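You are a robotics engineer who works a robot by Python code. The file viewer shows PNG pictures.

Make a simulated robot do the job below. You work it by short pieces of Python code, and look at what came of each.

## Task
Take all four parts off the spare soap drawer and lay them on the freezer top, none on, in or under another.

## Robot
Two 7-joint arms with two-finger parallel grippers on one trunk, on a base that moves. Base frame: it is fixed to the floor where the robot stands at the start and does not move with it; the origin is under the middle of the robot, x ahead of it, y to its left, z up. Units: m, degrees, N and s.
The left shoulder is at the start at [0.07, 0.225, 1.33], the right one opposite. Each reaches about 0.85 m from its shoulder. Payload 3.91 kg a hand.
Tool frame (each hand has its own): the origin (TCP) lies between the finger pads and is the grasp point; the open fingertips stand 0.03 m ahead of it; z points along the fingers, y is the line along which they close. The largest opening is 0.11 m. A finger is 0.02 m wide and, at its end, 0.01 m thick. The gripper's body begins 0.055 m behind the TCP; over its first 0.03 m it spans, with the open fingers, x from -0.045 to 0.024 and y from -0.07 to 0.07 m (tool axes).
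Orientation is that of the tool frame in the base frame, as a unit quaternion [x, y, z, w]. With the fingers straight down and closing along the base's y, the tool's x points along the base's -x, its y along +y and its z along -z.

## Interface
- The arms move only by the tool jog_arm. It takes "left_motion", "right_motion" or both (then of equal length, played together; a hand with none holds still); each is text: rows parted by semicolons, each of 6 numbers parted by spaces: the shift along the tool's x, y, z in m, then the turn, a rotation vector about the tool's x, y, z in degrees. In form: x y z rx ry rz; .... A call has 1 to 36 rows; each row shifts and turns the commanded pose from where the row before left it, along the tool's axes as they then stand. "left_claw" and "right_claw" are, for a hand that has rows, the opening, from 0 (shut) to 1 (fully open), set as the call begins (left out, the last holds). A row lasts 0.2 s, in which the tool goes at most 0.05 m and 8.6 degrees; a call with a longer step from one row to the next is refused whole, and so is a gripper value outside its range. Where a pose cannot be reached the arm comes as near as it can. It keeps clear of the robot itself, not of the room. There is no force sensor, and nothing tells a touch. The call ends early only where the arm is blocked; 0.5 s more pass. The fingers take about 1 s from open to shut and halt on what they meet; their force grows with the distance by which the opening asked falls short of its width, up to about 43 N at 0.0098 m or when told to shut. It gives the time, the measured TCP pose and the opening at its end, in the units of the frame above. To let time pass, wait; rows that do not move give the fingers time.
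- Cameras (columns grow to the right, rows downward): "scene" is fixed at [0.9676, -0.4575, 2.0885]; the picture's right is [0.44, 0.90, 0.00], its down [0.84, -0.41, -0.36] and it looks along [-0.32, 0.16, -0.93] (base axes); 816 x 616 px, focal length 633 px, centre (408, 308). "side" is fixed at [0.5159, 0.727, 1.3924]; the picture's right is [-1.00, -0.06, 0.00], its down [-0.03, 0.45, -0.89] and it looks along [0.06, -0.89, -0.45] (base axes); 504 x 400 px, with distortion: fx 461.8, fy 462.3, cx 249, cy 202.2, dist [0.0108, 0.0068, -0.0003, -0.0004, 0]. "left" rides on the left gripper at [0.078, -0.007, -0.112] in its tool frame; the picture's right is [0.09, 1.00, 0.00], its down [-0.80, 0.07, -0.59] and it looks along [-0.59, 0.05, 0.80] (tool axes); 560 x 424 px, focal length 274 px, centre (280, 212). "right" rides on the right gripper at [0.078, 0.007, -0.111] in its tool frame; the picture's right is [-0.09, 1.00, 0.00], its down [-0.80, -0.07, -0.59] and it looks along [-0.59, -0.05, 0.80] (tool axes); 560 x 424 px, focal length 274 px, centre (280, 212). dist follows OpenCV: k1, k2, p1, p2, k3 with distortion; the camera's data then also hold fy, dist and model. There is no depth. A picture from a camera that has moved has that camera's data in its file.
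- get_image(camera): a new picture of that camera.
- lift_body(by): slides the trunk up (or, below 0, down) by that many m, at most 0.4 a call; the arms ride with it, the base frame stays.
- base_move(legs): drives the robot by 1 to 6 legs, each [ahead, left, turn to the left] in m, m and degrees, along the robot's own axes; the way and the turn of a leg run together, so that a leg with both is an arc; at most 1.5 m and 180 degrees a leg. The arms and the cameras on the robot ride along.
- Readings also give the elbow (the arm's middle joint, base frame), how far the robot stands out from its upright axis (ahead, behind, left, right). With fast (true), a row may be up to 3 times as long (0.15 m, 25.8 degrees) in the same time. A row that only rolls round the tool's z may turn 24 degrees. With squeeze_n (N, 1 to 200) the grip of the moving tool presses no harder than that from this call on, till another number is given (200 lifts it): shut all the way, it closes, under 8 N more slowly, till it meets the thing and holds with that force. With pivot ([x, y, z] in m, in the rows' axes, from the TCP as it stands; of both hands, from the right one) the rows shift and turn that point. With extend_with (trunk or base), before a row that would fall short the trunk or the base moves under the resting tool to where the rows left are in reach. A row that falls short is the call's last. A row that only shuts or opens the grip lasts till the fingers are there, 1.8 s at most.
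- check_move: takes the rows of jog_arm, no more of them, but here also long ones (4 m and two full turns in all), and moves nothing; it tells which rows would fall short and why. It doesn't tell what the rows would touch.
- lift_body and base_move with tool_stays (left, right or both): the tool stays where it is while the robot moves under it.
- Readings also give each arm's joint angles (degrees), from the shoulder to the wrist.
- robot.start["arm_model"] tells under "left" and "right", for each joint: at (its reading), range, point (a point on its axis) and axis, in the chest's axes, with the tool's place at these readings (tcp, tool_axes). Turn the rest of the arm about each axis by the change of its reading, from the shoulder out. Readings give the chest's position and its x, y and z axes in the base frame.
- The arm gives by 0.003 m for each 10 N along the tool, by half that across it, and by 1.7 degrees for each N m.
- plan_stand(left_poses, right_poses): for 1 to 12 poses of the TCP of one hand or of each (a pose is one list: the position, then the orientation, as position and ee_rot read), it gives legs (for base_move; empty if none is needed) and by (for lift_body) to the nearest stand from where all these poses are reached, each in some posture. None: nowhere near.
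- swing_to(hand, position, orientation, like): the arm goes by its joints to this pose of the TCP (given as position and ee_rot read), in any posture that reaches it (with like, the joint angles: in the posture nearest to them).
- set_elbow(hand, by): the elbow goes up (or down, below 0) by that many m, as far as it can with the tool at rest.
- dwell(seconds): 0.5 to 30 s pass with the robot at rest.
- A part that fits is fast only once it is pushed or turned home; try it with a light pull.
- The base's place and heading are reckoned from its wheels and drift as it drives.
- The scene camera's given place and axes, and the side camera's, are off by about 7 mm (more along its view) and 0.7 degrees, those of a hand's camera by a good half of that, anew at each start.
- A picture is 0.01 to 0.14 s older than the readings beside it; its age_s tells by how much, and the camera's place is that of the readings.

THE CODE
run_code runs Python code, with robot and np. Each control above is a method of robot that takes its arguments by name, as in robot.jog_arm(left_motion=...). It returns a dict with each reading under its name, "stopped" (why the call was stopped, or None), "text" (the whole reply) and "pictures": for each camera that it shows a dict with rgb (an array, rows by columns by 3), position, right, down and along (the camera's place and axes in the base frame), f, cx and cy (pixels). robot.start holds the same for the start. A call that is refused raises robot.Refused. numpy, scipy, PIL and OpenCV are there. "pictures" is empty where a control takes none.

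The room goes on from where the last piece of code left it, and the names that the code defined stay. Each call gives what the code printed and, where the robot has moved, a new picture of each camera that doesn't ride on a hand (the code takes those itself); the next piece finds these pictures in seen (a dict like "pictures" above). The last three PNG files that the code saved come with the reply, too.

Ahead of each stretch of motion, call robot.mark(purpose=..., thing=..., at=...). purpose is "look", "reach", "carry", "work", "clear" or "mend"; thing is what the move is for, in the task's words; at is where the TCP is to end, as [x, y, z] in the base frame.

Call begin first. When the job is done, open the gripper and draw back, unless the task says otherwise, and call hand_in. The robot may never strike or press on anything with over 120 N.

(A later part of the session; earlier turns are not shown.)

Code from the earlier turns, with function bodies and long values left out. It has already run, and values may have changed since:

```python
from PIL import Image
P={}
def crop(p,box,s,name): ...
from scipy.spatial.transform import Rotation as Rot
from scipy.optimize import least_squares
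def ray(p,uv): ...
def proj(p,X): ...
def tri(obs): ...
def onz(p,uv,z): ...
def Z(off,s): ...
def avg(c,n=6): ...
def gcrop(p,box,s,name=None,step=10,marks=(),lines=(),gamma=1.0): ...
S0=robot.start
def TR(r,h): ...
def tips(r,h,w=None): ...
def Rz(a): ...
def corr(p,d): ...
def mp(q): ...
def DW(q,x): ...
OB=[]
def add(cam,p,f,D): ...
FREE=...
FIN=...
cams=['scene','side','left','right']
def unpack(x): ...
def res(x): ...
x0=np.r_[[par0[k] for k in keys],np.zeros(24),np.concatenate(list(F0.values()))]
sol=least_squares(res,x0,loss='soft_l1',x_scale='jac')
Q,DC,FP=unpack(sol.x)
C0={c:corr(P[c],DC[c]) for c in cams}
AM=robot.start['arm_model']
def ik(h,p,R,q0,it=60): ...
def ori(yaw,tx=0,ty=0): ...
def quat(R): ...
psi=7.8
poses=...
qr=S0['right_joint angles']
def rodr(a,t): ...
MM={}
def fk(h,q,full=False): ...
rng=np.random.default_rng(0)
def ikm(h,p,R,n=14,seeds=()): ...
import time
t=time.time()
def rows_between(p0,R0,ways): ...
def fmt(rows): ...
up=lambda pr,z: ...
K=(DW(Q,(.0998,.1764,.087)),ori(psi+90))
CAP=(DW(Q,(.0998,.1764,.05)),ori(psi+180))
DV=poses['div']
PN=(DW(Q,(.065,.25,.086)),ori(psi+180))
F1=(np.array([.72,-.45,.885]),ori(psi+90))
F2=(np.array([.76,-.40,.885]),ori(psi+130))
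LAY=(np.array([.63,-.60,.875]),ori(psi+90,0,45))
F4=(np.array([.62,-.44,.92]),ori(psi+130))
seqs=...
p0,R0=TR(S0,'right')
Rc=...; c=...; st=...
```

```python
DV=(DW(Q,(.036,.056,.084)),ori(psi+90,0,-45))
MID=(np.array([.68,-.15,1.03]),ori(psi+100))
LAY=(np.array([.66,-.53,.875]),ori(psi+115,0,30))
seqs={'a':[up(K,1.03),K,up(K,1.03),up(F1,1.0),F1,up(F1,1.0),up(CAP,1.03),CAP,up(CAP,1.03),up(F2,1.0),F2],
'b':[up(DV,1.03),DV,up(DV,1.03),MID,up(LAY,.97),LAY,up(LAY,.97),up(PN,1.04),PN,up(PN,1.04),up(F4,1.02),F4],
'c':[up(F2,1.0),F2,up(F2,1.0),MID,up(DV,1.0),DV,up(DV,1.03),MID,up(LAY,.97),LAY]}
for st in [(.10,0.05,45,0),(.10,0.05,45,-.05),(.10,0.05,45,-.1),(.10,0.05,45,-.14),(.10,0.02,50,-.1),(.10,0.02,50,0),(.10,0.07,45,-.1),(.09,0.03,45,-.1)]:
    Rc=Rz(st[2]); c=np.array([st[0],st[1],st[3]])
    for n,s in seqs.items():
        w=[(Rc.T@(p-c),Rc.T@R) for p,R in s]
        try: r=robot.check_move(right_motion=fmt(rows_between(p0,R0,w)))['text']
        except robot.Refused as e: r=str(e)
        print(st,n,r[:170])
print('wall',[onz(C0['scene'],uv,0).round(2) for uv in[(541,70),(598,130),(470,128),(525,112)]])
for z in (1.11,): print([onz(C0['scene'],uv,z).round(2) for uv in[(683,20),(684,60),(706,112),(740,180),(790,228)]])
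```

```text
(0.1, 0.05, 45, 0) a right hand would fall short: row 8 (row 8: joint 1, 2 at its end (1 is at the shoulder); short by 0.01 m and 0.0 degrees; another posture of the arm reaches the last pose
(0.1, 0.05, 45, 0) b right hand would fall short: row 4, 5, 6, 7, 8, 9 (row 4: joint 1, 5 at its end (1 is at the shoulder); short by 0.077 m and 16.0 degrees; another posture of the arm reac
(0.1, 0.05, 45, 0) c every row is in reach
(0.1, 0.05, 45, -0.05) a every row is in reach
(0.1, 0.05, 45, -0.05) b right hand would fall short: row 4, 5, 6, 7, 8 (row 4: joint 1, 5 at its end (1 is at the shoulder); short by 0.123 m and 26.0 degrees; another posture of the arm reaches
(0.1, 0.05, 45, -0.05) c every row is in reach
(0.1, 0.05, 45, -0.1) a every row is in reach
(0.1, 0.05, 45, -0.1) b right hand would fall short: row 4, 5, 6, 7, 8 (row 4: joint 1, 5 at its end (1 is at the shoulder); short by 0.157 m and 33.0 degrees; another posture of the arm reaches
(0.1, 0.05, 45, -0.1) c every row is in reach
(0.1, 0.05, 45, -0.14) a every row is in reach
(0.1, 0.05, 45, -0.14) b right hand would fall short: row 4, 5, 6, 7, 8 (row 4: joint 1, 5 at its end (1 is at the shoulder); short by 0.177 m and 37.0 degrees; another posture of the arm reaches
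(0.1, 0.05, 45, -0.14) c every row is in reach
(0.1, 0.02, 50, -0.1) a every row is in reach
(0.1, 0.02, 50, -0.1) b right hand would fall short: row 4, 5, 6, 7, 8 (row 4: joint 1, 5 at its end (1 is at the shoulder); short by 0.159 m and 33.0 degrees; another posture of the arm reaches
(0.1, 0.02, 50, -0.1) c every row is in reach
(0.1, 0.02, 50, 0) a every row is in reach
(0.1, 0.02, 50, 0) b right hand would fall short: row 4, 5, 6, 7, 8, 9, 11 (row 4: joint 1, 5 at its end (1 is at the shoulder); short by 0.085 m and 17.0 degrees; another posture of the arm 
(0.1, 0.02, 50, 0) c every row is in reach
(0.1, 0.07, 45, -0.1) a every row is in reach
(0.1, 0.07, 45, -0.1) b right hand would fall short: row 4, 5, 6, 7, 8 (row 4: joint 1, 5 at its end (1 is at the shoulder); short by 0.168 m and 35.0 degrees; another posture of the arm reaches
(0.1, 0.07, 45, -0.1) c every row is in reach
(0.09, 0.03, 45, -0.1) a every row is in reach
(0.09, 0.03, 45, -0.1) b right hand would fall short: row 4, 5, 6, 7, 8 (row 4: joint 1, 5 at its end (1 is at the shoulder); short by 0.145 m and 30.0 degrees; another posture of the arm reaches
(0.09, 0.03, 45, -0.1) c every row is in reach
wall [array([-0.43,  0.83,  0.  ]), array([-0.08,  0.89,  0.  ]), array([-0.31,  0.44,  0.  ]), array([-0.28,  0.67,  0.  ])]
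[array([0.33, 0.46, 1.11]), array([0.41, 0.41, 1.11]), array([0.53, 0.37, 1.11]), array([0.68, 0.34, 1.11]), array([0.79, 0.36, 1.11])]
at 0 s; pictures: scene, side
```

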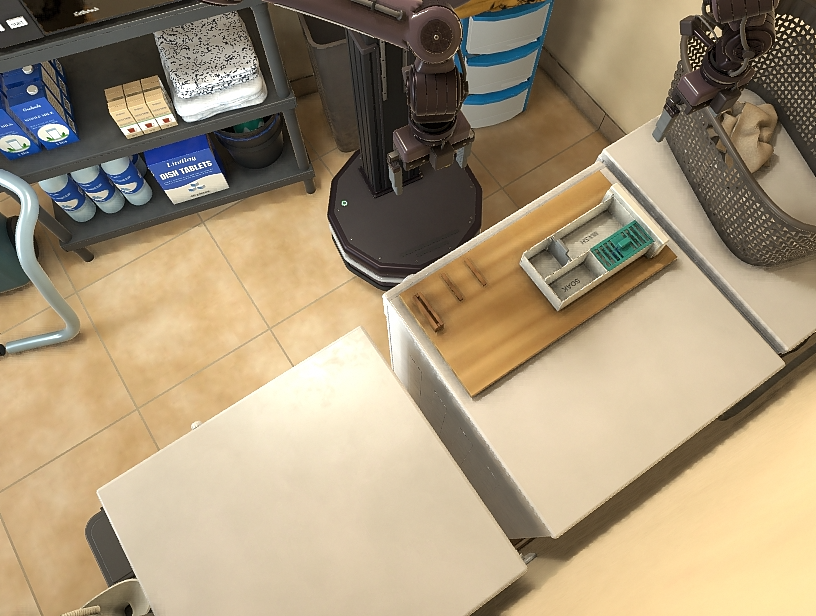

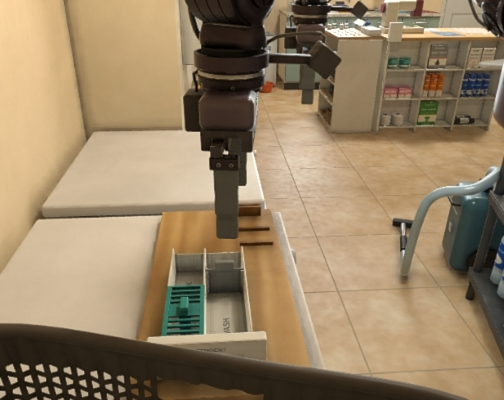

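```python
FZ=lambda u,w,z:np.array([.537,-.359,0])+Rz(7.8)@[u,-w,0]+[0,0,z]
def seq(dy=0,dz=0,dw=0):
    o=np.array([0,dy,dz])
    K=(DW(Q,(.0998,.1764,.087))+o,ori(psi+90)); CAP=(DW(Q,(.0998,.1764,.05))+o,ori(psi+180)); DV=(DW(Q,(.036,.056,.084))+o,ori(psi+90,0,-45)); PN=(DW(Q,(.065,.25,.086))+o,ori(psi+180))
    F1=(FZ(.17,.11+dw,.885),ori(psi)); F2=(FZ(.26,.055+dw,.885),ori(psi+130)); LAY=(FZ(.15,.24+dw,.875),ori(psi+115,0,30)); F4=(FZ(.07,.14+dw,.925),ori(psi+90))
    return {'a':[up(K,1.1),K,up(K,1.03),up(F1,.98),F1,up(F1,.98),up(CAP,1.03),CAP,up(CAP,1.03),up(F2,.98),F2],
    'b':[up(F2,.98),up(DV,1.0),DV,up(DV,1.03),MID,up(LAY,.97),LAY,up(LAY,.97),up(PN,1.02),PN,up(PN,1.04),up(F4,1.02),F4]}
for st in [(.11,0.0,50,-.1),(.11,0.0,55,-.1),(.11,-0.02,55,-.1),(.11,0.02,50,-.1),(.11,0.0,50,-.14),(.11,-0.03,50,-.12)]:
    Rc=Rz(st[2]); c=np.array([st[0],st[1],st[3]])
    for pert in[(0,0,0),(.025,-.015,.02)]:
      for n,s in seq(*pert).items():
        w=[(Rc.T@(p-c),Rc.T@R) for p,R in s]
        try: r=robot.check_move(right_motion=fmt(rows_between(p0,R0,w)))['text']
        except robot.Refused as e: r=str(e)
        print(st,pert,n,r.replace('right hand would fall short','')[:120])
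```

```text
(0.11, 0.0, 50, -0.1) (0, 0, 0) a : row 7, 8, 9, 10, 11 (row 7: joint 5, 7 at its end (1 is at the shoulder); short by 0.432 m and 122.0 degrees; another 
(0.11, 0.0, 50, -0.1) (0, 0, 0) b every row is in reach
(0.11, 0.0, 50, -0.1) (0.025, -0.015, 0.02) a : row 7, 8, 9, 10, 11 (row 7: joint 5, 7 at its end (1 is at the shoulder); short by 0.459 m and 122.0 degrees; another 
(0.11, 0.0, 50, -0.1) (0.025, -0.015, 0.02) b row 12 goes too far
(0.11, 0.0, 55, -0.1) (0, 0, 0) a : row 7, 8, 9, 10, 11 (row 7: joint 5, 7 at its end (1 is at the shoulder); short by 0.425 m and 120.0 degrees; another 
(0.11, 0.0, 55, -0.1) (0, 0, 0) b : row 12, 13 (row 12: joint 2, 5 at its end (1 is at the shoulder); short by 0.248 m and 30.0 degrees; another posture o
(0.11, 0.0, 55, -0.1) (0.025, -0.015, 0.02) a : row 7, 8, 9, 10, 11 (row 7: joint 5, 7 at its end (1 is at the shoulder); short by 0.452 m and 119.0 degrees; another 
(0.11, 0.0, 55, -0.1) (0.025, -0.015, 0.02) b row 12 goes too far
(0.11, -0.02, 55, -0.1) (0, 0, 0) a : row 7, 8, 9, 10, 11 (row 7: joint 5, 7 at its end (1 is at the shoulder); short by 0.433 m and 123.0 degrees; another 
(0.11, -0.02, 55, -0.1) (0, 0, 0) b : row 12, 13 (row 12: joint 2, 5 at its end (1 is at the shoulder); short by 0.224 m and 27.0 degrees; another posture o
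(0.11, -0.02, 55, -0.1) (0.025, -0.015, 0.02) a : row 7, 8, 9, 10, 11 (row 7: joint 5, 7 at its end (1 is at the shoulder); short by 0.461 m and 122.0 degrees; another 
(0.11, -0.02, 55, -0.1) (0.025, -0.015, 0.02) b row 12 goes too far
(0.11, 0.02, 50, -0.1) (0, 0, 0) a : row 7, 8, 9, 10, 11 (row 7: joint 5, 7 at its end (1 is at the shoulder); short by 0.424 m and 120.0 degrees; another 
(0.11, 0.02, 50, -0.1) (0, 0, 0) b every row is in reach
(0.11, 0.02, 50, -0.1) (0.025, -0.015, 0.02) a : row 7, 8, 9, 10, 11 (row 7: joint 5, 7 at its end (1 is at the shoulder); short by 0.452 m and 119.0 degrees; another 
(0.11, 0.02, 50, -0.1) (0.025, -0.015, 0.02) b row 12 goes too far
(0.11, 0.0, 50, -0.14) (0, 0, 0) a : row 7, 8, 9, 10, 11 (row 7: joint 5, 7 at its end (1 is at the shoulder); short by 0.433 m and 123.0 degrees; another 
(0.11, 0.0, 50, -0.14) (0, 0, 0) b every row is in reach
(0.11, 0.0, 50, -0.14) (0.025, -0.015, 0.02) a : row 7, 8, 9, 10, 11 (row 7: joint 5, 7 at its end (1 is at the shoulder); short by 0.461 m and 122.0 degrees; another 
(0.11, 0.0, 50, -0.14) (0.025, -0.015, 0.02) b row 12 goes too far
(0.11, -0.03, 50, -0.12) (0, 0, 0) a : row 7, 8, 9, 10, 11 (row 7: joint 5, 7 at its end (1 is at the shoulder); short by 0.444 m and 126.0 degrees; another 
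(0.11, -0.03, 50, -0.12) (0, 0, 0) b : row 10 (row 10: joint 1, 2 at its end (1 is at the shoulder); short by 0.009 m and 0.0 degrees; another posture of the
(0.11, -0.03, 50, -0.12) (0.025, -0.015, 0.02) a : row 7, 8, 9, 10, 11 (row 7: joint 5, 7 at its end (1 is at the shoulder); short by 0.472 m and 125.0 degrees; another 
(0.11, -0.03, 50, -0.12) (0.025, -0.015, 0.02) b row 12 goes too far
at 0 s; pictures: scene, side
```

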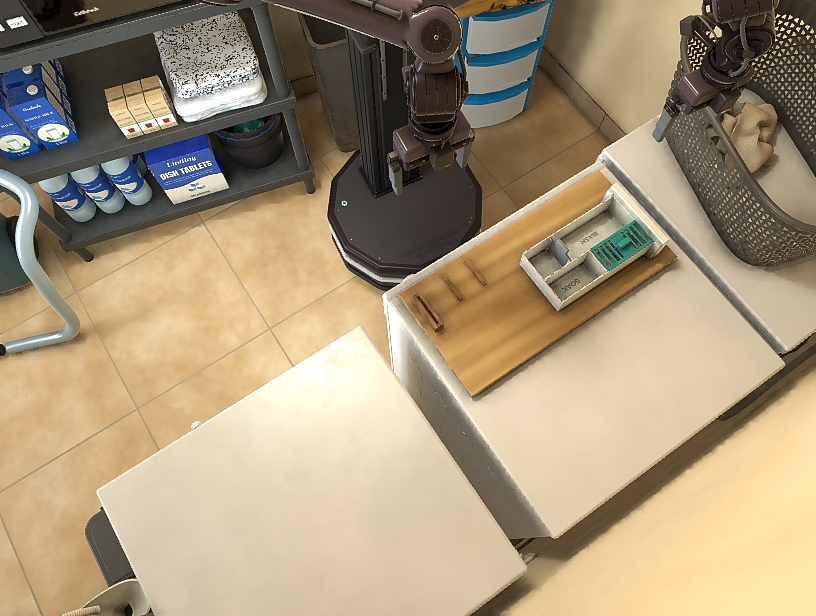

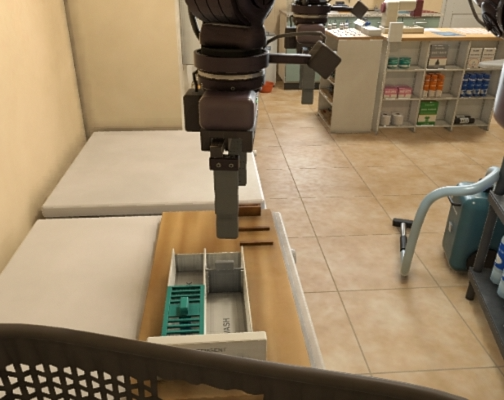

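```python
def seq(dy=0,dz=0,dw=0):
    o=np.array([0,dy,dz])
    K=(DW(Q,(.0998,.1764,.087))+o,ori(psi+90)); CAP=(DW(Q,(.0998,.1764,.05))+o,ori(psi+180)); DV=(DW(Q,(.036,.056,.084))+o,ori(psi+90,0,-45)); PN=(DW(Q,(.065,.25,.086))+o,ori(psi+180))
    F1=(FZ(.17,.11+dw,.885),ori(psi+90)); F2=(FZ(.26,.055+dw,.885),ori(psi+130)); LAY=(FZ(.15,.24+dw,.875),ori(psi+115,0,30)); F4=(FZ(.07,.14+dw,.925),ori(psi+90))
    return {'a':[up(K,1.1),K,up(K,1.03),up(F1,.98),F1,up(F1,.98),up(CAP,1.03),CAP,up(CAP,1.03),up(F2,.98),F2],
    'b':[up(F2,.98),up(DV,1.0),DV,up(DV,1.03),MID,up(LAY,.97),LAY,up(LAY,.97)],'c':[up(LAY,.97),MID,up(PN,1.02),PN,up(PN,1.04),(MID[0],ori(psi+130)),up(F4,1.02),F4]}
for st in [(.11,0.0,50,-.1),(.11,0.02,50,-.1),(.11,0.02,47,-.1),(.11,0.0,50,-.14)]:
    Rc=Rz(st[2]); c=np.array([st[0],st[1],st[3]])
    for pert in[(0,0,0),(.025,-.015,.02)]:
      for n,s in seq(*pert).items():
        w=[(Rc.T@(p-c),Rc.T@R) for p,R in s]
        try: r=robot.check_move(right_motion=fmt(rows_between(p0,R0,w)))['text']
        except robot.Refused as e: r=str(e)
        print(st,pert,n,r.replace('right hand would fall short','')[:120])
pl,Rl=TR(S0,'left')
for t in[(.40,.24,1.25),(.38,.22,1.23)]:
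    print(robot.check_move(left_motion=fmt(rows_between(pl,Rl,[(np.array(t),Rl)])))['text'])
```

```text
(0.11, 0.0, 50, -0.1) (0, 0, 0) a every row is in reach
(0.11, 0.0, 50, -0.1) (0, 0, 0) b every row is in reach
(0.11, 0.0, 50, -0.1) (0, 0, 0) c every row is in reach
(0.11, 0.0, 50, -0.1) (0.025, -0.015, 0.02) a every row is in reach
(0.11, 0.0, 50, -0.1) (0.025, -0.015, 0.02) b every row is in reach
(0.11, 0.0, 50, -0.1) (0.025, -0.015, 0.02) c : row 4 (row 4: joint 1, 2 at its end (1 is at the shoulder); short by 0.02 m and 0.0 degrees; another posture of the ar
(0.11, 0.02, 50, -0.1) (0, 0, 0) a every row is in reach
(0.11, 0.02, 50, -0.1) (0, 0, 0) b every row is in reach
(0.11, 0.02, 50, -0.1) (0, 0, 0) c every row is in reach
(0.11, 0.02, 50, -0.1) (0.025, -0.015, 0.02) a every row is in reach
(0.11, 0.02, 50, -0.1) (0.025, -0.015, 0.02) b every row is in reach
(0.11, 0.02, 50, -0.1) (0.025, -0.015, 0.02) c every row is in reach
(0.11, 0.02, 47, -0.1) (0, 0, 0) a every row is in reach
(0.11, 0.02, 47, -0.1) (0, 0, 0) b every row is in reach
(0.11, 0.02, 47, -0.1) (0, 0, 0) c every row is in reach
(0.11, 0.02, 47, -0.1) (0.025, -0.015, 0.02) a every row is in reach
(0.11, 0.02, 47, -0.1) (0.025, -0.015, 0.02) b every row is in reach
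(0.11, 0.02, 47, -0.1) (0.025, -0.015, 0.02) c : row 4 (row 4: joint 1, 2 at its end (1 is at the shoulder); short by 0.039 m and 0.0 degrees; another posture of the a
(0.11, 0.0, 50, -0.14) (0, 0, 0) a every row is in reach
(0.11, 0.0, 50, -0.14) (0, 0, 0) b every row is in reach
(0.11, 0.0, 50, -0.14) (0, 0, 0) c every row is in reach
(0.11, 0.0, 50, -0.14) (0.025, -0.015, 0.02) a every row is in reach
(0.11, 0.0, 50, -0.14) (0.025, -0.015, 0.02) b every row is in reach
(0.11, 0.0, 50, -0.14) (0.025, -0.015, 0.02) c every row is in reach
every row is in reach
every row is in reach
at 0 s; pictures: scene, side
```

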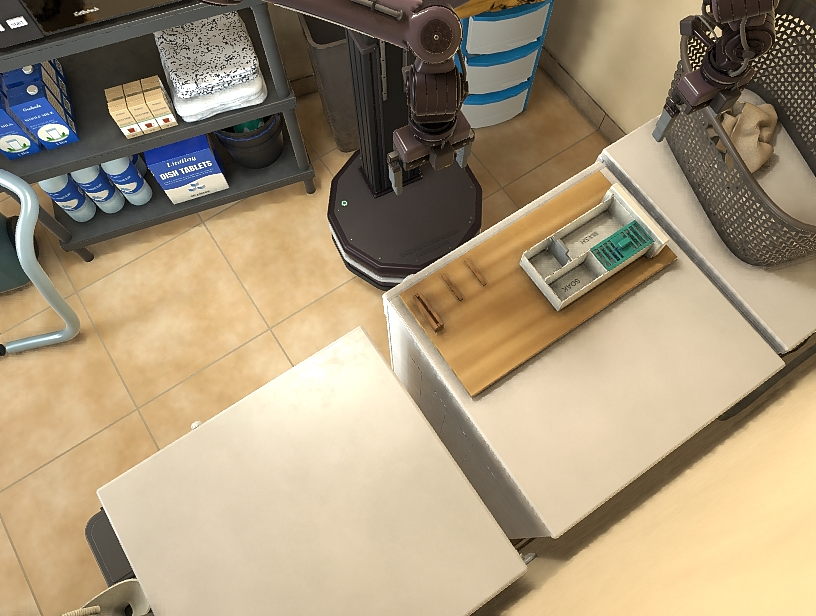

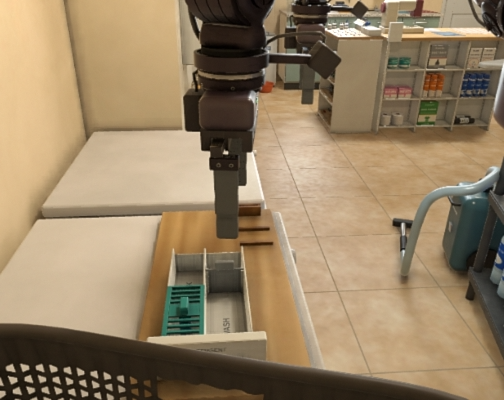

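```python
from scipy.spatial.transform import Slerp
LAST=dict(S0)
def upd(r):
    global LAST
    LAST=r; return r
def cur(h='right'): return TR(LAST,h)
def lerp(a,b,t):
    return a[0]+(b[0]-a[0])*t, a[1]@Rot.from_rotvec(Rot.from_matrix(a[1].T@b[1]).as_rotvec()*t).as_matrix()
def dist(a,b): return max(np.linalg.norm(a[0]-b[0]),np.degrees(Rot.from_matrix(a[1].T@b[1]).magnitude())*.045/7.8)
def path(start,ways,vmax=.045,v0=.015,v1=.012,blend=.04,acc=.012,n=None):
    W=[start]+[(np.array(p,float),R) for p,R in ways]; D=[W[0]]
    for i in range(1,len(W)-1):
        a=lerp(W[i],W[i-1],min(.5,blend/max(1e-6,dist(W[i],W[i-1])))); b=lerp(W[i],W[i+1],min(.5,blend/max(1e-6,dist(W[i],W[i+1]))))
        D+=[lerp(lerp(a,W[i],t),lerp(W[i],b,t),t) for t in np.linspace(0,1,9)]
    D.append(W[-1]); s=np.r_[0,np.cumsum([dist(D[i],D[i+1]) for i in range(len(D)-1)])]; L=s[-1]
    g=np.linspace(0,L,400); v=np.minimum(vmax,np.minimum(np.sqrt(v0**2+2*acc*g),np.sqrt(v1**2+2*acc*(L-g))))
    T=np.r_[0,np.cumsum(np.diff(g)/v[1:])]; n=n or max(1,int(np.ceil(T[-1])))
    out=[]
    for x in np.interp(np.linspace(0,T[-1],n+1)[1:],T,g):
        i=min(len(D)-2,np.searchsorted(s,x,side='right')-1); out.append(lerp(D[i],D[i+1],min(1,(x-s[i])/max(1e-9,s[i+1]-s[i]))))
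    return out
def show(r,h='right'):
    p,R=TR(r,h); print('t',r['time'],'stop',r['stopped'],h,p.round(4),'w',r[h+'_width'],'q',r[h+'_joint angles'],'chest',r['chest position'])
def go(ways,h='right',claw=None,start=None,check=True,extra={},**kw):
    st=start or cur(h); pa=path(st,ways,**kw); rows=fmt(rows_between(*st,pa))
    if check:
        t=robot.check_move(**{h+'_motion':rows})['text']
        if 'every row' not in t: print('CHECK:',t); return None
    a={h+'_motion':rows}; a.update(extra)
    if claw is not None: a[h+'_claw']=claw
    r=upd(robot.jog_arm(**a)); show(r,h)
    print('  rows',len(pa),'err mm',((TR(r,h)[0]-pa[-1][0])*1000).round(1),'deg',np.degrees(Rot.from_matrix(TR(r,h)[1]@pa[-1][1].T).as_rotvec()).round(2))
    return r
pr=path(cur(),[((.43,-.325,1.2),ori(47.8))]); plf=path(cur('left'),[((.375,.23,1.25),cur('left')[1])],n=len(pr))
a=dict(right_motion=fmt(rows_between(*cur(),pr)),left_motion=fmt(rows_between(*cur('left'),plf)))
t=robot.check_move(**a)['text']; print(len(pr),t)
if 'every row' in t:
    robot.mark(purpose='reach',thing='green grille of the soap drawer',at=[.63,.15,1.08])
    r=upd(robot.jog_arm(right_claw=.36,**a)); show(r); show(r,'left')
    r=upd(robot.base_move(legs=[[.112,-.017,49.7]])); print(r['text'])
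    PL=robot.get_image(camera='left')['pictures']['left']; PR=robot.get_image(camera='right')['pictures']['right']
    Image.fromarray(np.hstack([PL['rgb'],PR['rgb']])).resize((1680,636),Image.LANCZOS).save('a.png')
```

```text
8 every row is in reach
t 2.8 stop None right [ 0.4302 -0.3251  1.1997] w 0.0392 q [-21.6, 130.0, 27.5, 113.2, -73.3, 33.4, 88.1] chest [0.0038, -0.0005, 1.3295]
t 2.8 stop None left [0.3716 0.2284 1.2501] w 0.11 q [154.4, 50.7, -126.2, 125.1, -84.3, 40.1, 153.7] chest [0.0038, -0.0005, 1.3295]
time: 5.9
left_position: [0.167, 0.4649, 1.2511]
left_ee_rot: [-0.423, 0.906, 0.0, -0.001]
left_width: 0.11
left_joint angles: [154.4, 50.7, -126.2, 125.0, -84.2, 40.1, 153.6]
left_elbow: [-0.1314, 0.4489, 1.5078]
right_position: [0.6277, 0.1535, 1.2012]
right_ee_rot: [0.752, -0.659, -0.003, -0.001]
right_width: 0.0392
right_joint angles: [-21.6, 130.0, 27.6, 113.3, -73.3, 33.5, 88.2]
right_elbow: [0.5511, -0.1367, 1.5103]
trunk travel left (down, up): [-0.825, 0.115]
robot x, y, heading: [0.1014, 0.0352, 49.7]
stands out: [0.487, 0.265, 0.522, 0.531]
chest position: [0.1071, 0.0349, 1.3302]
chest axes: [[0.6421, 0.7666, -0.0034], [-0.7666, 0.6421, 0.0002], [0.0023, 0.0025, 1.0]]
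at 6 s; pictures: scene, side, a.png
```

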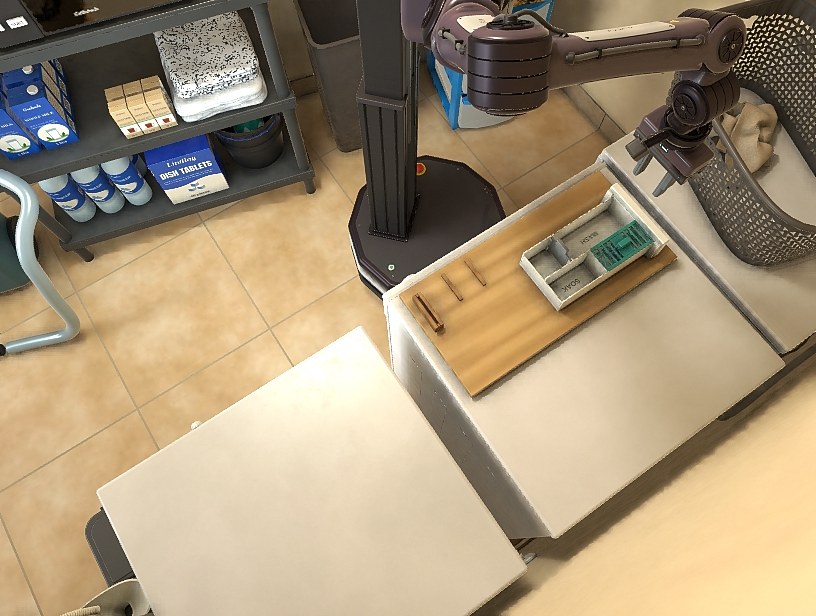

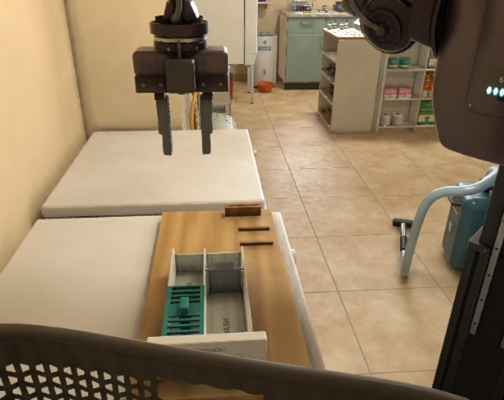

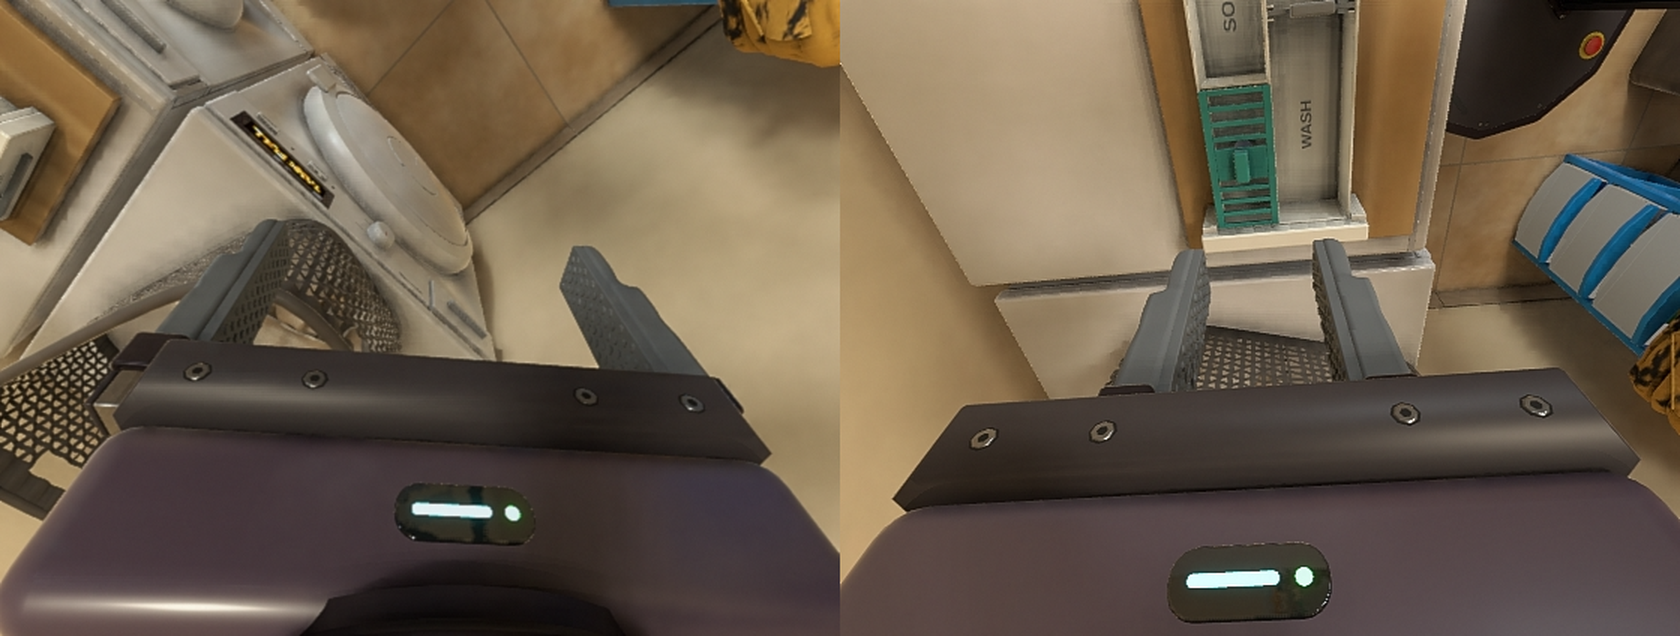

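```python
V1={c:avg(c,4) for c in cams}; R1=dict(LAST)
cl=corr(V1['left'],DC['left']); print([onz(cl,uv,1.11).round(3) for uv in[(193,192),(230,212),(255,233),(110,190),(60,220)]])
M=mp(Q); cr=corr(V1['right'],DC['right'])
gcrop(cr,(215,0,375,180),7,'a.png',marks=[DW(Q,x) for x in M.values()],gamma=.8)
gcrop(corr(V1['side'],DC['side']),(140,100,240,170),10,'b.png',marks=tips(LAST,'right'))
gcrop(cl,(0,40,70,170),8,'c.png',gamma=.8)
```

```text
[array([0.3  , 0.478, 1.11 ]), array([0.285, 0.522, 1.11 ]), array([0.281, 0.564, 1.11 ]), array([0.374, 0.424, 1.11 ]), array([0.46 , 0.415, 1.11 ])]
at 6 s; pictures: a.png, b.png, c.png
```

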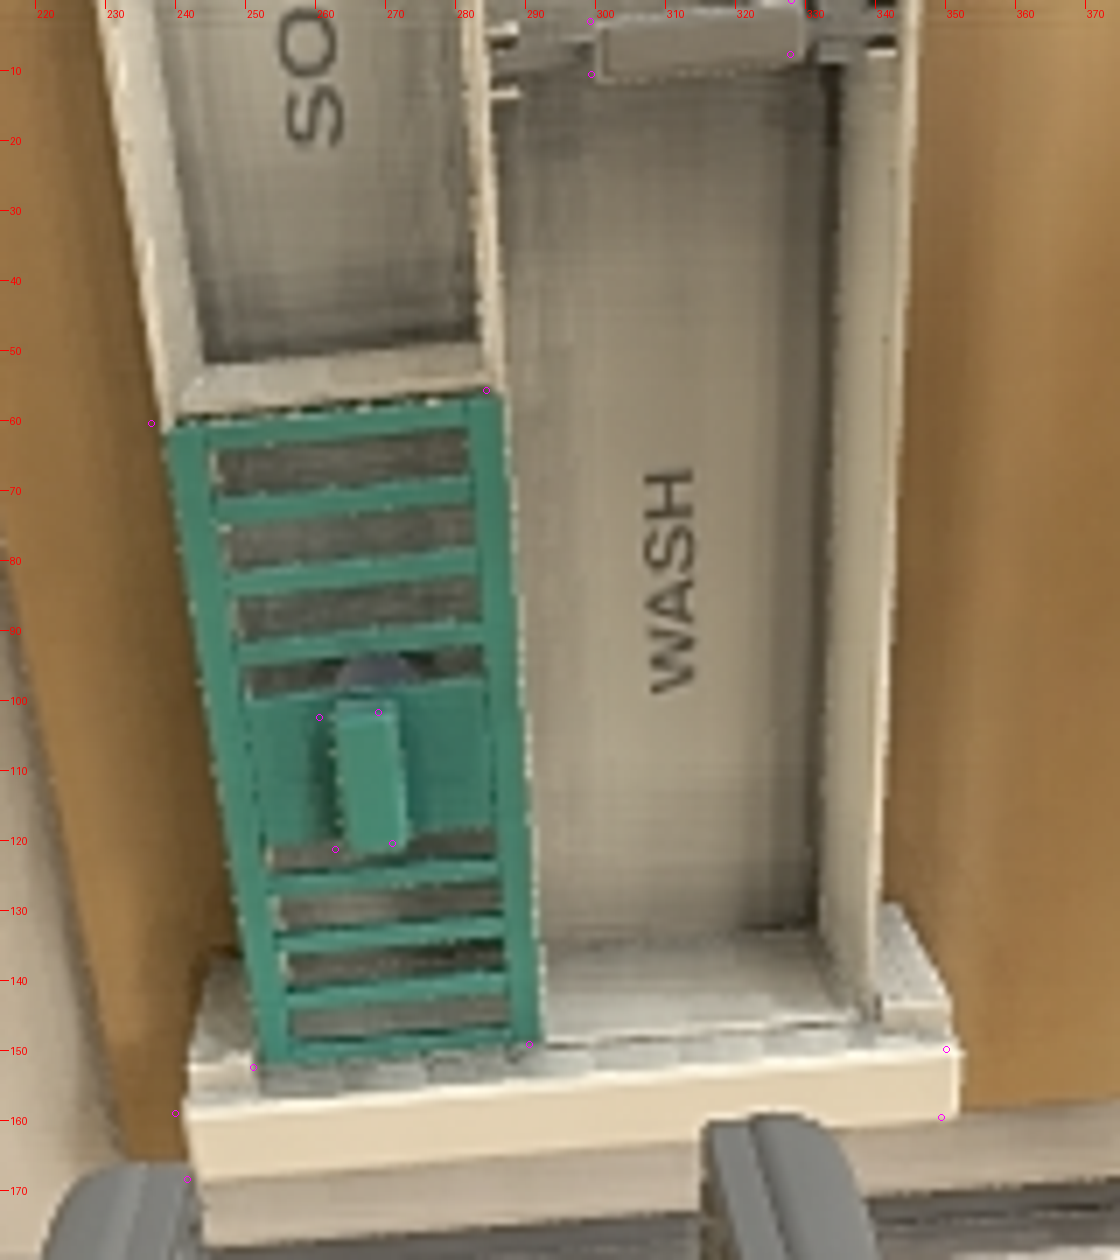

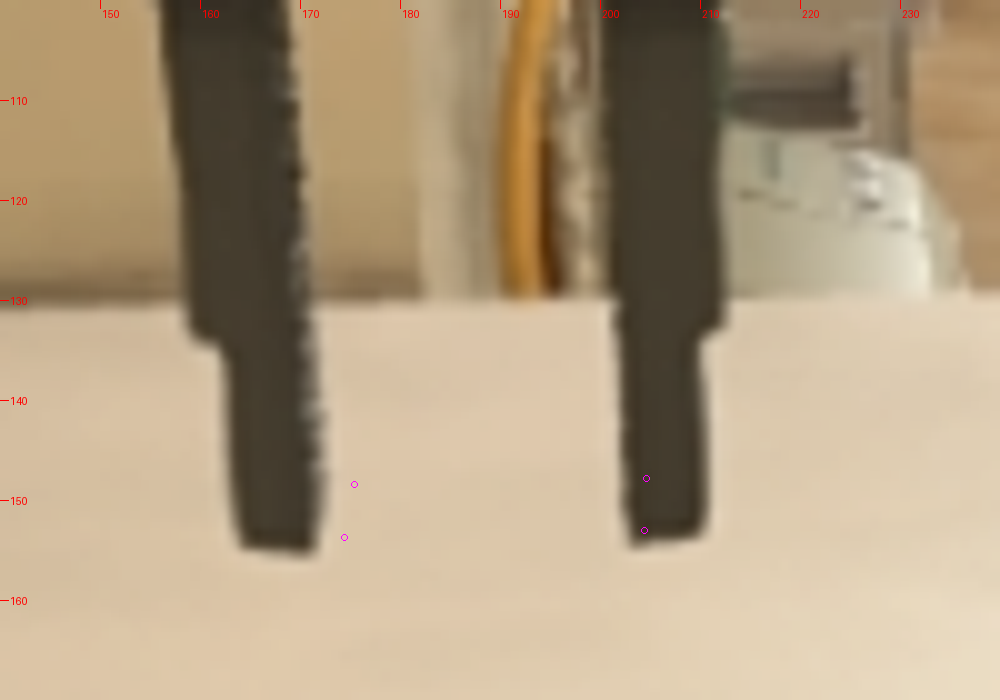

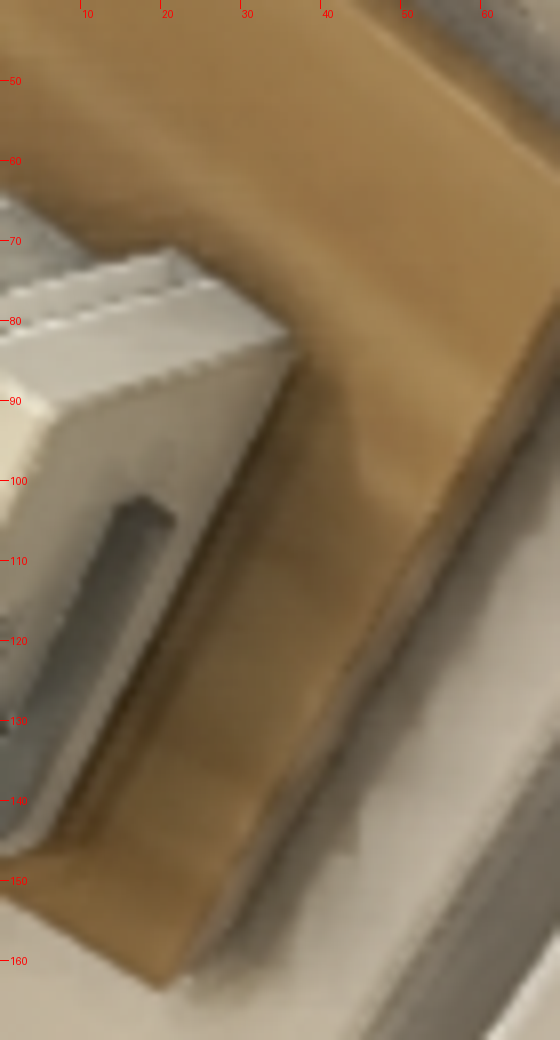

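```python
robot.mark(purpose='reach',thing='green grille of the soap drawer',at=[.628,.154,1.08])
r=upd(robot.lift_body(by=-.12)); show(r)
V2={c:avg(c,4) for c in ['side','right','scene']}; R2=dict(LAST)
cr=corr(V2['right'],DC['right'])
gcrop(cr,(190,0,400,230),6,'a.png',marks=[DW(Q,x) for x in M.values()]+tips(LAST,'right'),gamma=.8)
gcrop(corr(V2['side'],DC['side']),(140,170,240,250),10,'b.png',marks=tips(LAST,'right'))
```

```text
t 7.9 stop None right [0.628  0.1537 1.0812] w 0.0392 q [-21.5, 130.0, 27.6, 113.3, -73.3, 33.5, 88.2] chest [0.1063, 0.0338, 1.2099]
at 8 s; pictures: scene, side, a.png, b.png
```

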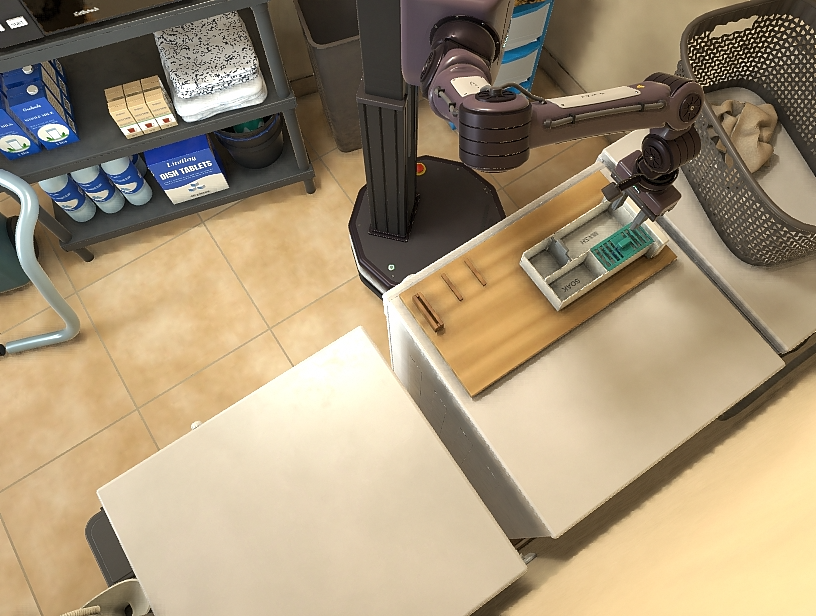

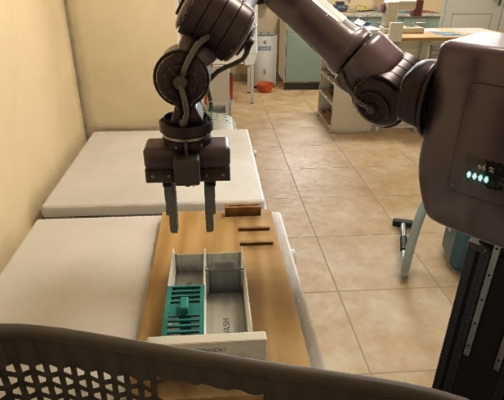

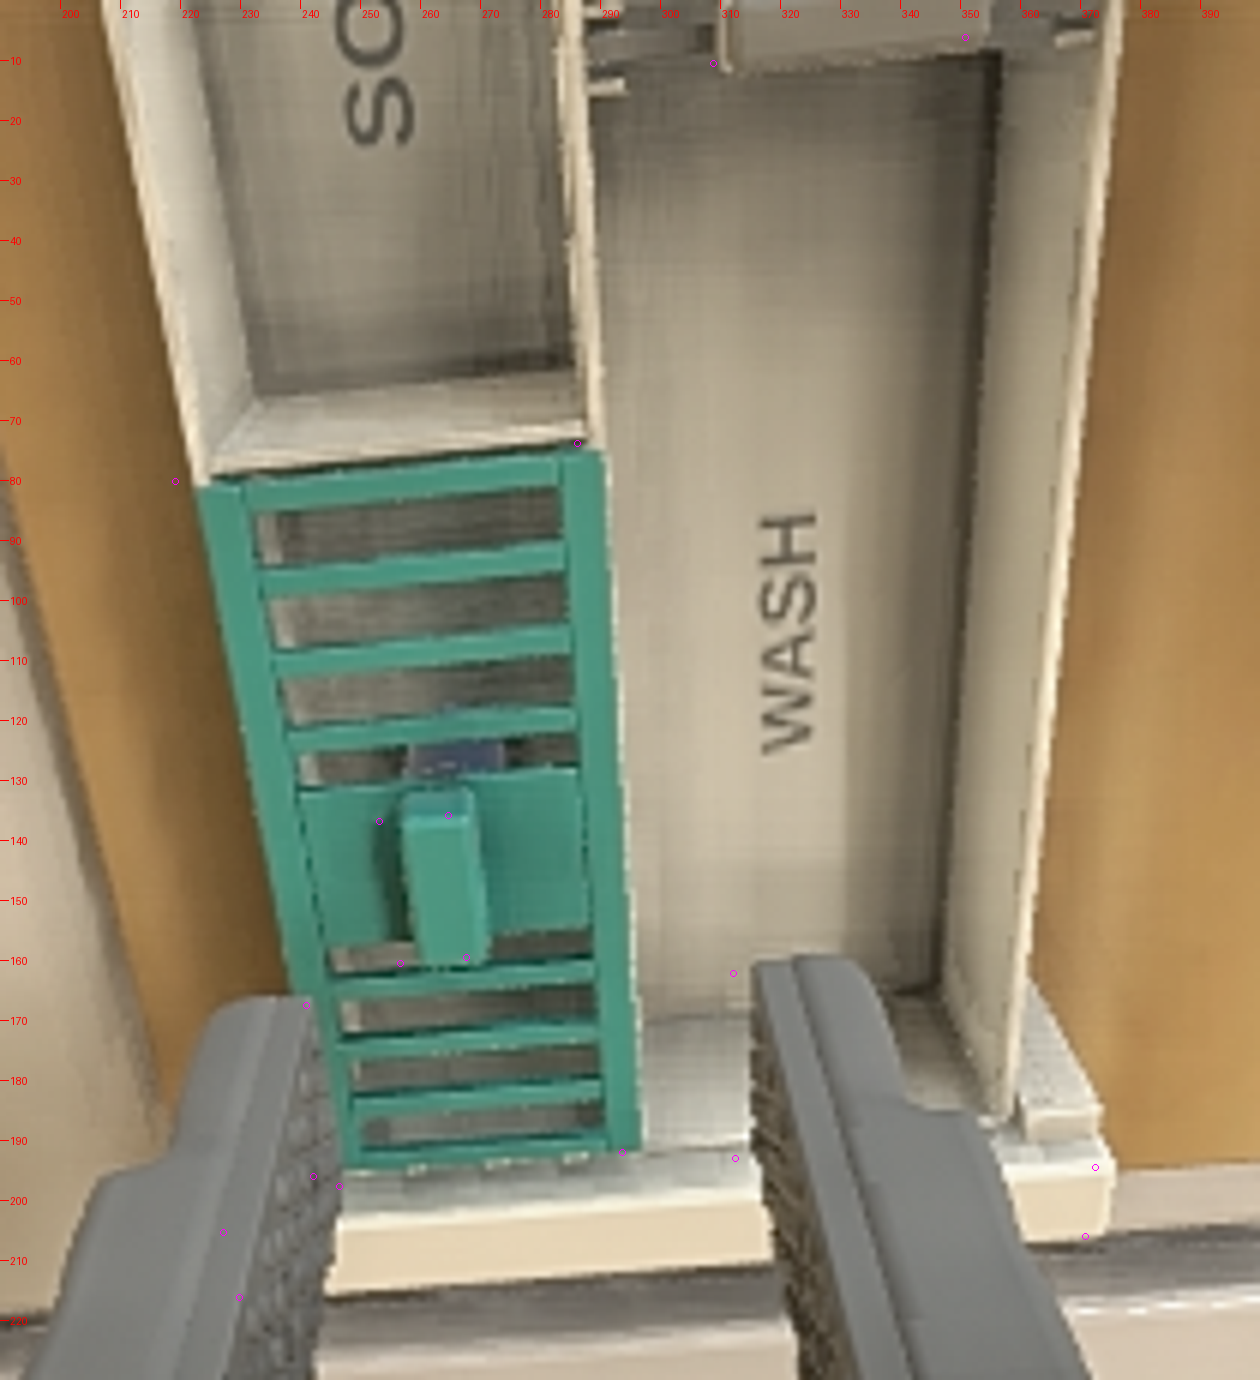

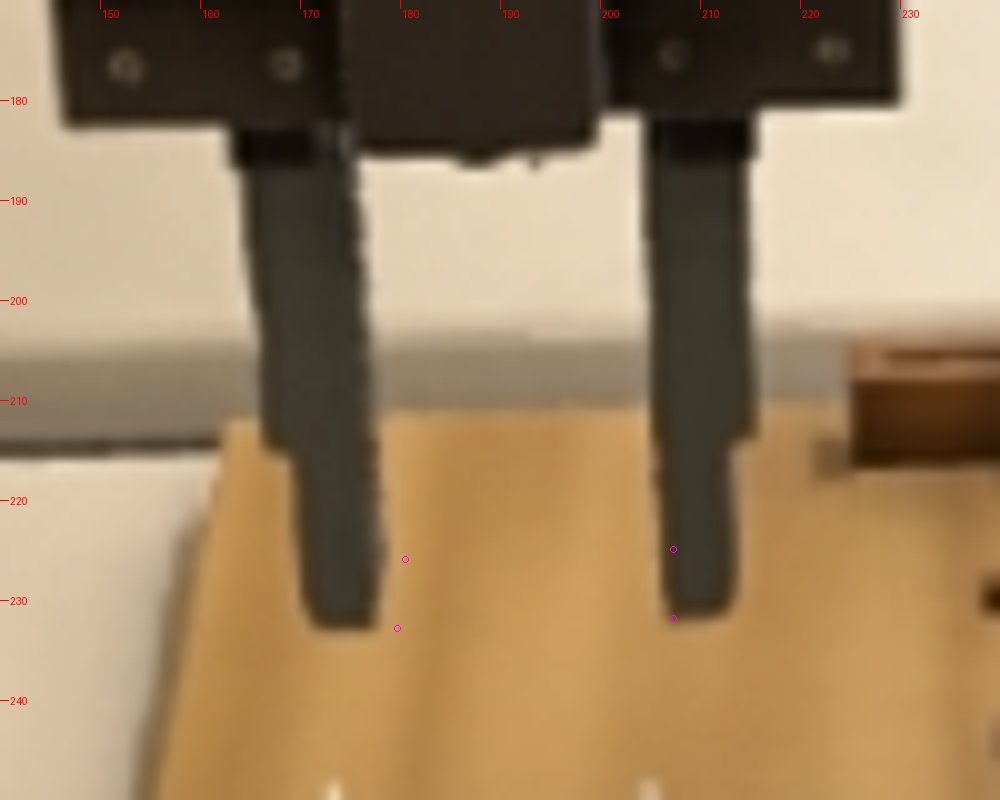

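```python
OB2=[]
def add2(cam,p,f,D):
    for k,uv in D.items(): OB2.append((cam,p,k,np.array(f(*uv))))
add2('right',V1['right'],Z((215,0),7),dict(g_rf=(166,430),g_rn=(501,392),g_fn=(543,1040),g_ff=(263,1067),k_rf=(337,716),k_rn=(398,711),k_ff=(346,853),k_fn=(408,848),p_rf=(183,1108),p_rn=(962,1047),p_fn=(958,1114),t_ff=(598,82),t_fn=(806,62),t_rf=(596,25)))
add2('right',V2['right'],Z((190,0),6),dict(g_rf=(197,487),g_rn=(602,449),g_fn=(642,1149),k_rf=(403,822),k_rn=(474,815),k_ff=(420,967),k_fn=(488,962),p_rn=(1114,1160),p_fn=(1106,1238),t_ff=(722,74),t_fn=(990,48)))
FIN2=[('right',V2['right'],R2,(1,-1),(242,166)),('right',V2['right'],R2,(1,1),(315.3,160.7)),
('side',V1['side'],R1,(-1,-1),(171.7,155.6)),('side',V1['side'],R1,(-1,1),(202.9,154.8)),('side',V2['side'],R2,(-1,-1),(177.6,233)),('side',V2['side'],R2,(-1,1),(206.5,232.2))]
CEN=np.array([.6,.1,0])
def t2o(X,d): return Rz(d[2])@(np.array(X)-CEN)+CEN+[d[0],d[1],d[3]]   # true -> odometry frame
def o2t(X,d): return Rz(-d[2])@(np.array(X)-CEN-[d[0],d[1],d[3]])+CEN
NX=len(x0)
def res2(x):
    q,D,F=unpack(x[:NX]); d=x[NX:NX+4]; dw=x[NX+4]; M=mp(q); r=[]; C={c:corr(P[c],D[c]) for c in cams}
    for cam,p,k,uv in OB: r+=list((proj(C[cam],DW(q,M[k]))-uv)/.5)
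    cache={}
    for cam,p,k,uv in OB2:
        if id(p) not in cache: cache[id(p)]=corr(p,D[cam])
        r+=list((proj(cache[id(p)],t2o(DW(q,M[k]),d))-uv)/.6)
    for k,o in FREE.items():
        for c,uv in o.items(): r+=list((proj(C[c],F[k])-uv)/(.6 if k[0]=='b' else 1.))
        if k[0]=='b': r.append((F[k][2]-q['oz'])/.001)
    r.append((F['z_nl'][2]-F['z_fl'][2])/.002)
    for c,h,(sx,sy),uv in FIN:
        p,R=TR(S0,h); r+=list((proj(C[c],p+R@[sx*q['fx'],sy*(S0[h+'_width']+dw)/2,q['fz']])-uv)/.7)
    for c,pic,rd,(sx,sy),uv in FIN2:
        p,R=TR(rd,'right'); X=p+R@[sx*q['fx'],sy*(rd['right_width']+dw)/2,q['fz']]
        r+=list((proj(corr(pic,D[c]),X if c=='right' else o2t(X,d))-uv)/.6)
    r+=[(q['fx']-.01)/.0005,(q['fz']-.03)/.001,dw/.0015,d[0]/.008,d[1]/.008,d[2]/1,d[3]/.001]
    for c in cams:
        s=1 if c in('scene','side') else .55
        r+=list(D[c][:3]/(np.array([.005,.005,.008])*s))+list(D[c][3:]/(np.radians(.5)*s))
    return np.array(r)
def refit(xs):
    global Q,DC,FP,DR,X2,C0,M
    s=least_squares(res2,xs,loss='soft_l1',x_scale='jac'); X2=s.x; Q,DC,FP=unpack(s.x[:NX]); DR=s.x[NX:NX+4]; M=mp(Q); C0={c:corr(P[c],DC[c]) for c in cams}
    print('rms',np.sqrt(np.mean(s.fun**2)).round(2),'drift',DR.round(4),'dw',s.x[-1].round(4)); print({k:round(float(v),4) for k,v in Q.items()})
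    for c in cams: print(c,(DC[c][:3]*1000).round(1),np.degrees(DC[c][3:]).round(2))
    print({k:v.round(4) for k,v in FP.items()})
refit(np.r_[sol.x,np.zeros(5)])
DO=lambda x:t2o(DW(Q,x),DR)
kn=DO(((Q['k0']+Q['k1'])/2,(Q['kv0']+Q['kv1'])/2,Q['Hg'])); print('knob base',kn.round(4),'yaw',Q['psi']+DR[2])
```

```text
rms 0.83 drift [-2.50e-03 -1.70e-03  2.45e-01  2.00e-04] dw 0.0023
{'ox': 0.5683, 'oy': -0.0037, 'oz': 0.8705, 'psi': 7.868, 'H': 0.0538, 'um': 0.0702, 'W': 0.1296, 'g0': 0.0702, 'g1': 0.1296, 'gv0': 0.1168, 'gv1': 0.2382, 'Hg': 0.0559, 'k0': 0.094, 'k1': 0.1051, 'kv0': 0.1644, 'kv1': 0.1892, 'Hk': 0.0706, 't0': 0.0203, 't1': 0.0519, 'tv0': 0.067, 'tv1': 0.0741, 'Ht': 0.0688, 'p0': -0.0159, 'p1': 0.1461, 'pv0': 0.2424, 'pv1': 0.2581, 'Hp': 0.0667, 'fx': 0.01, 'fz': 0.0301}
scene [-2.  -1.2 -2.5] [-0.29 -0.01  0.03]
side [-1.   0.9 -2. ] [-0.19  0.49 -0.14]
left [-3.7  2.8 -4.7] [-0.37  0.03 -0.18]
right [-2.  -2.3  2.3] [ 0.1   0.66 -0.15]
{'b_nr': array([ 0.5193, -0.261 ,  0.8693]), 'b_fr': array([ 0.775 , -0.2263,  0.8701]), 'b_fl': array([0.7011, 0.3073, 0.8699]), 'z_nl': array([ 0.5377, -0.3587,  0.8403]), 'z_fl': array([ 1.0967, -0.2819,  0.8409]), 'w_fr': array([ 1.0738, -0.2092,  0.8471])}
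knob base [0.6398 0.1835 0.9266] yaw 8.113031005588429
at 8 s; pictures: none, as the robot has not moved
```

```python
yw=Q['psi']+DR[2]
G1=np.array([kn[0],kn[1],.9592]); RG=ori(yw+90)
robot.mark(purpose='reach',thing='green grille of the soap drawer',at=list(G1))
go([(G1+[0,0,.05],RG),(G1,RG)],claw=.27,v1=.008)
V3={c:avg(c,3) for c in ['side','right']}; R3=dict(LAST)
cr=corr(V3['right'],DC['right'])
gcrop(cr,(200,70,370,240),7,'a.png',marks=[DO(x) for x in M.values()]+tips(LAST,'right'),gamma=.8)
gcrop(corr(V3['side'],DC['side']),(140,250,280,360),9,'b.png',gamma=.7)
```

```text
t 9.3 stop None right [0.6401 0.1839 0.9589] w 0.0293 q [-42.6, 133.4, 27.4, 108.7, -57.6, 21.3, 92.9] chest [0.106, 0.034, 1.21]
  rows 5 err mm [ 0.3  0.4 -0.3] deg [-0.08 -0.09  0.08]
at 9 s; pictures: scene, side, a.png, b.png
```

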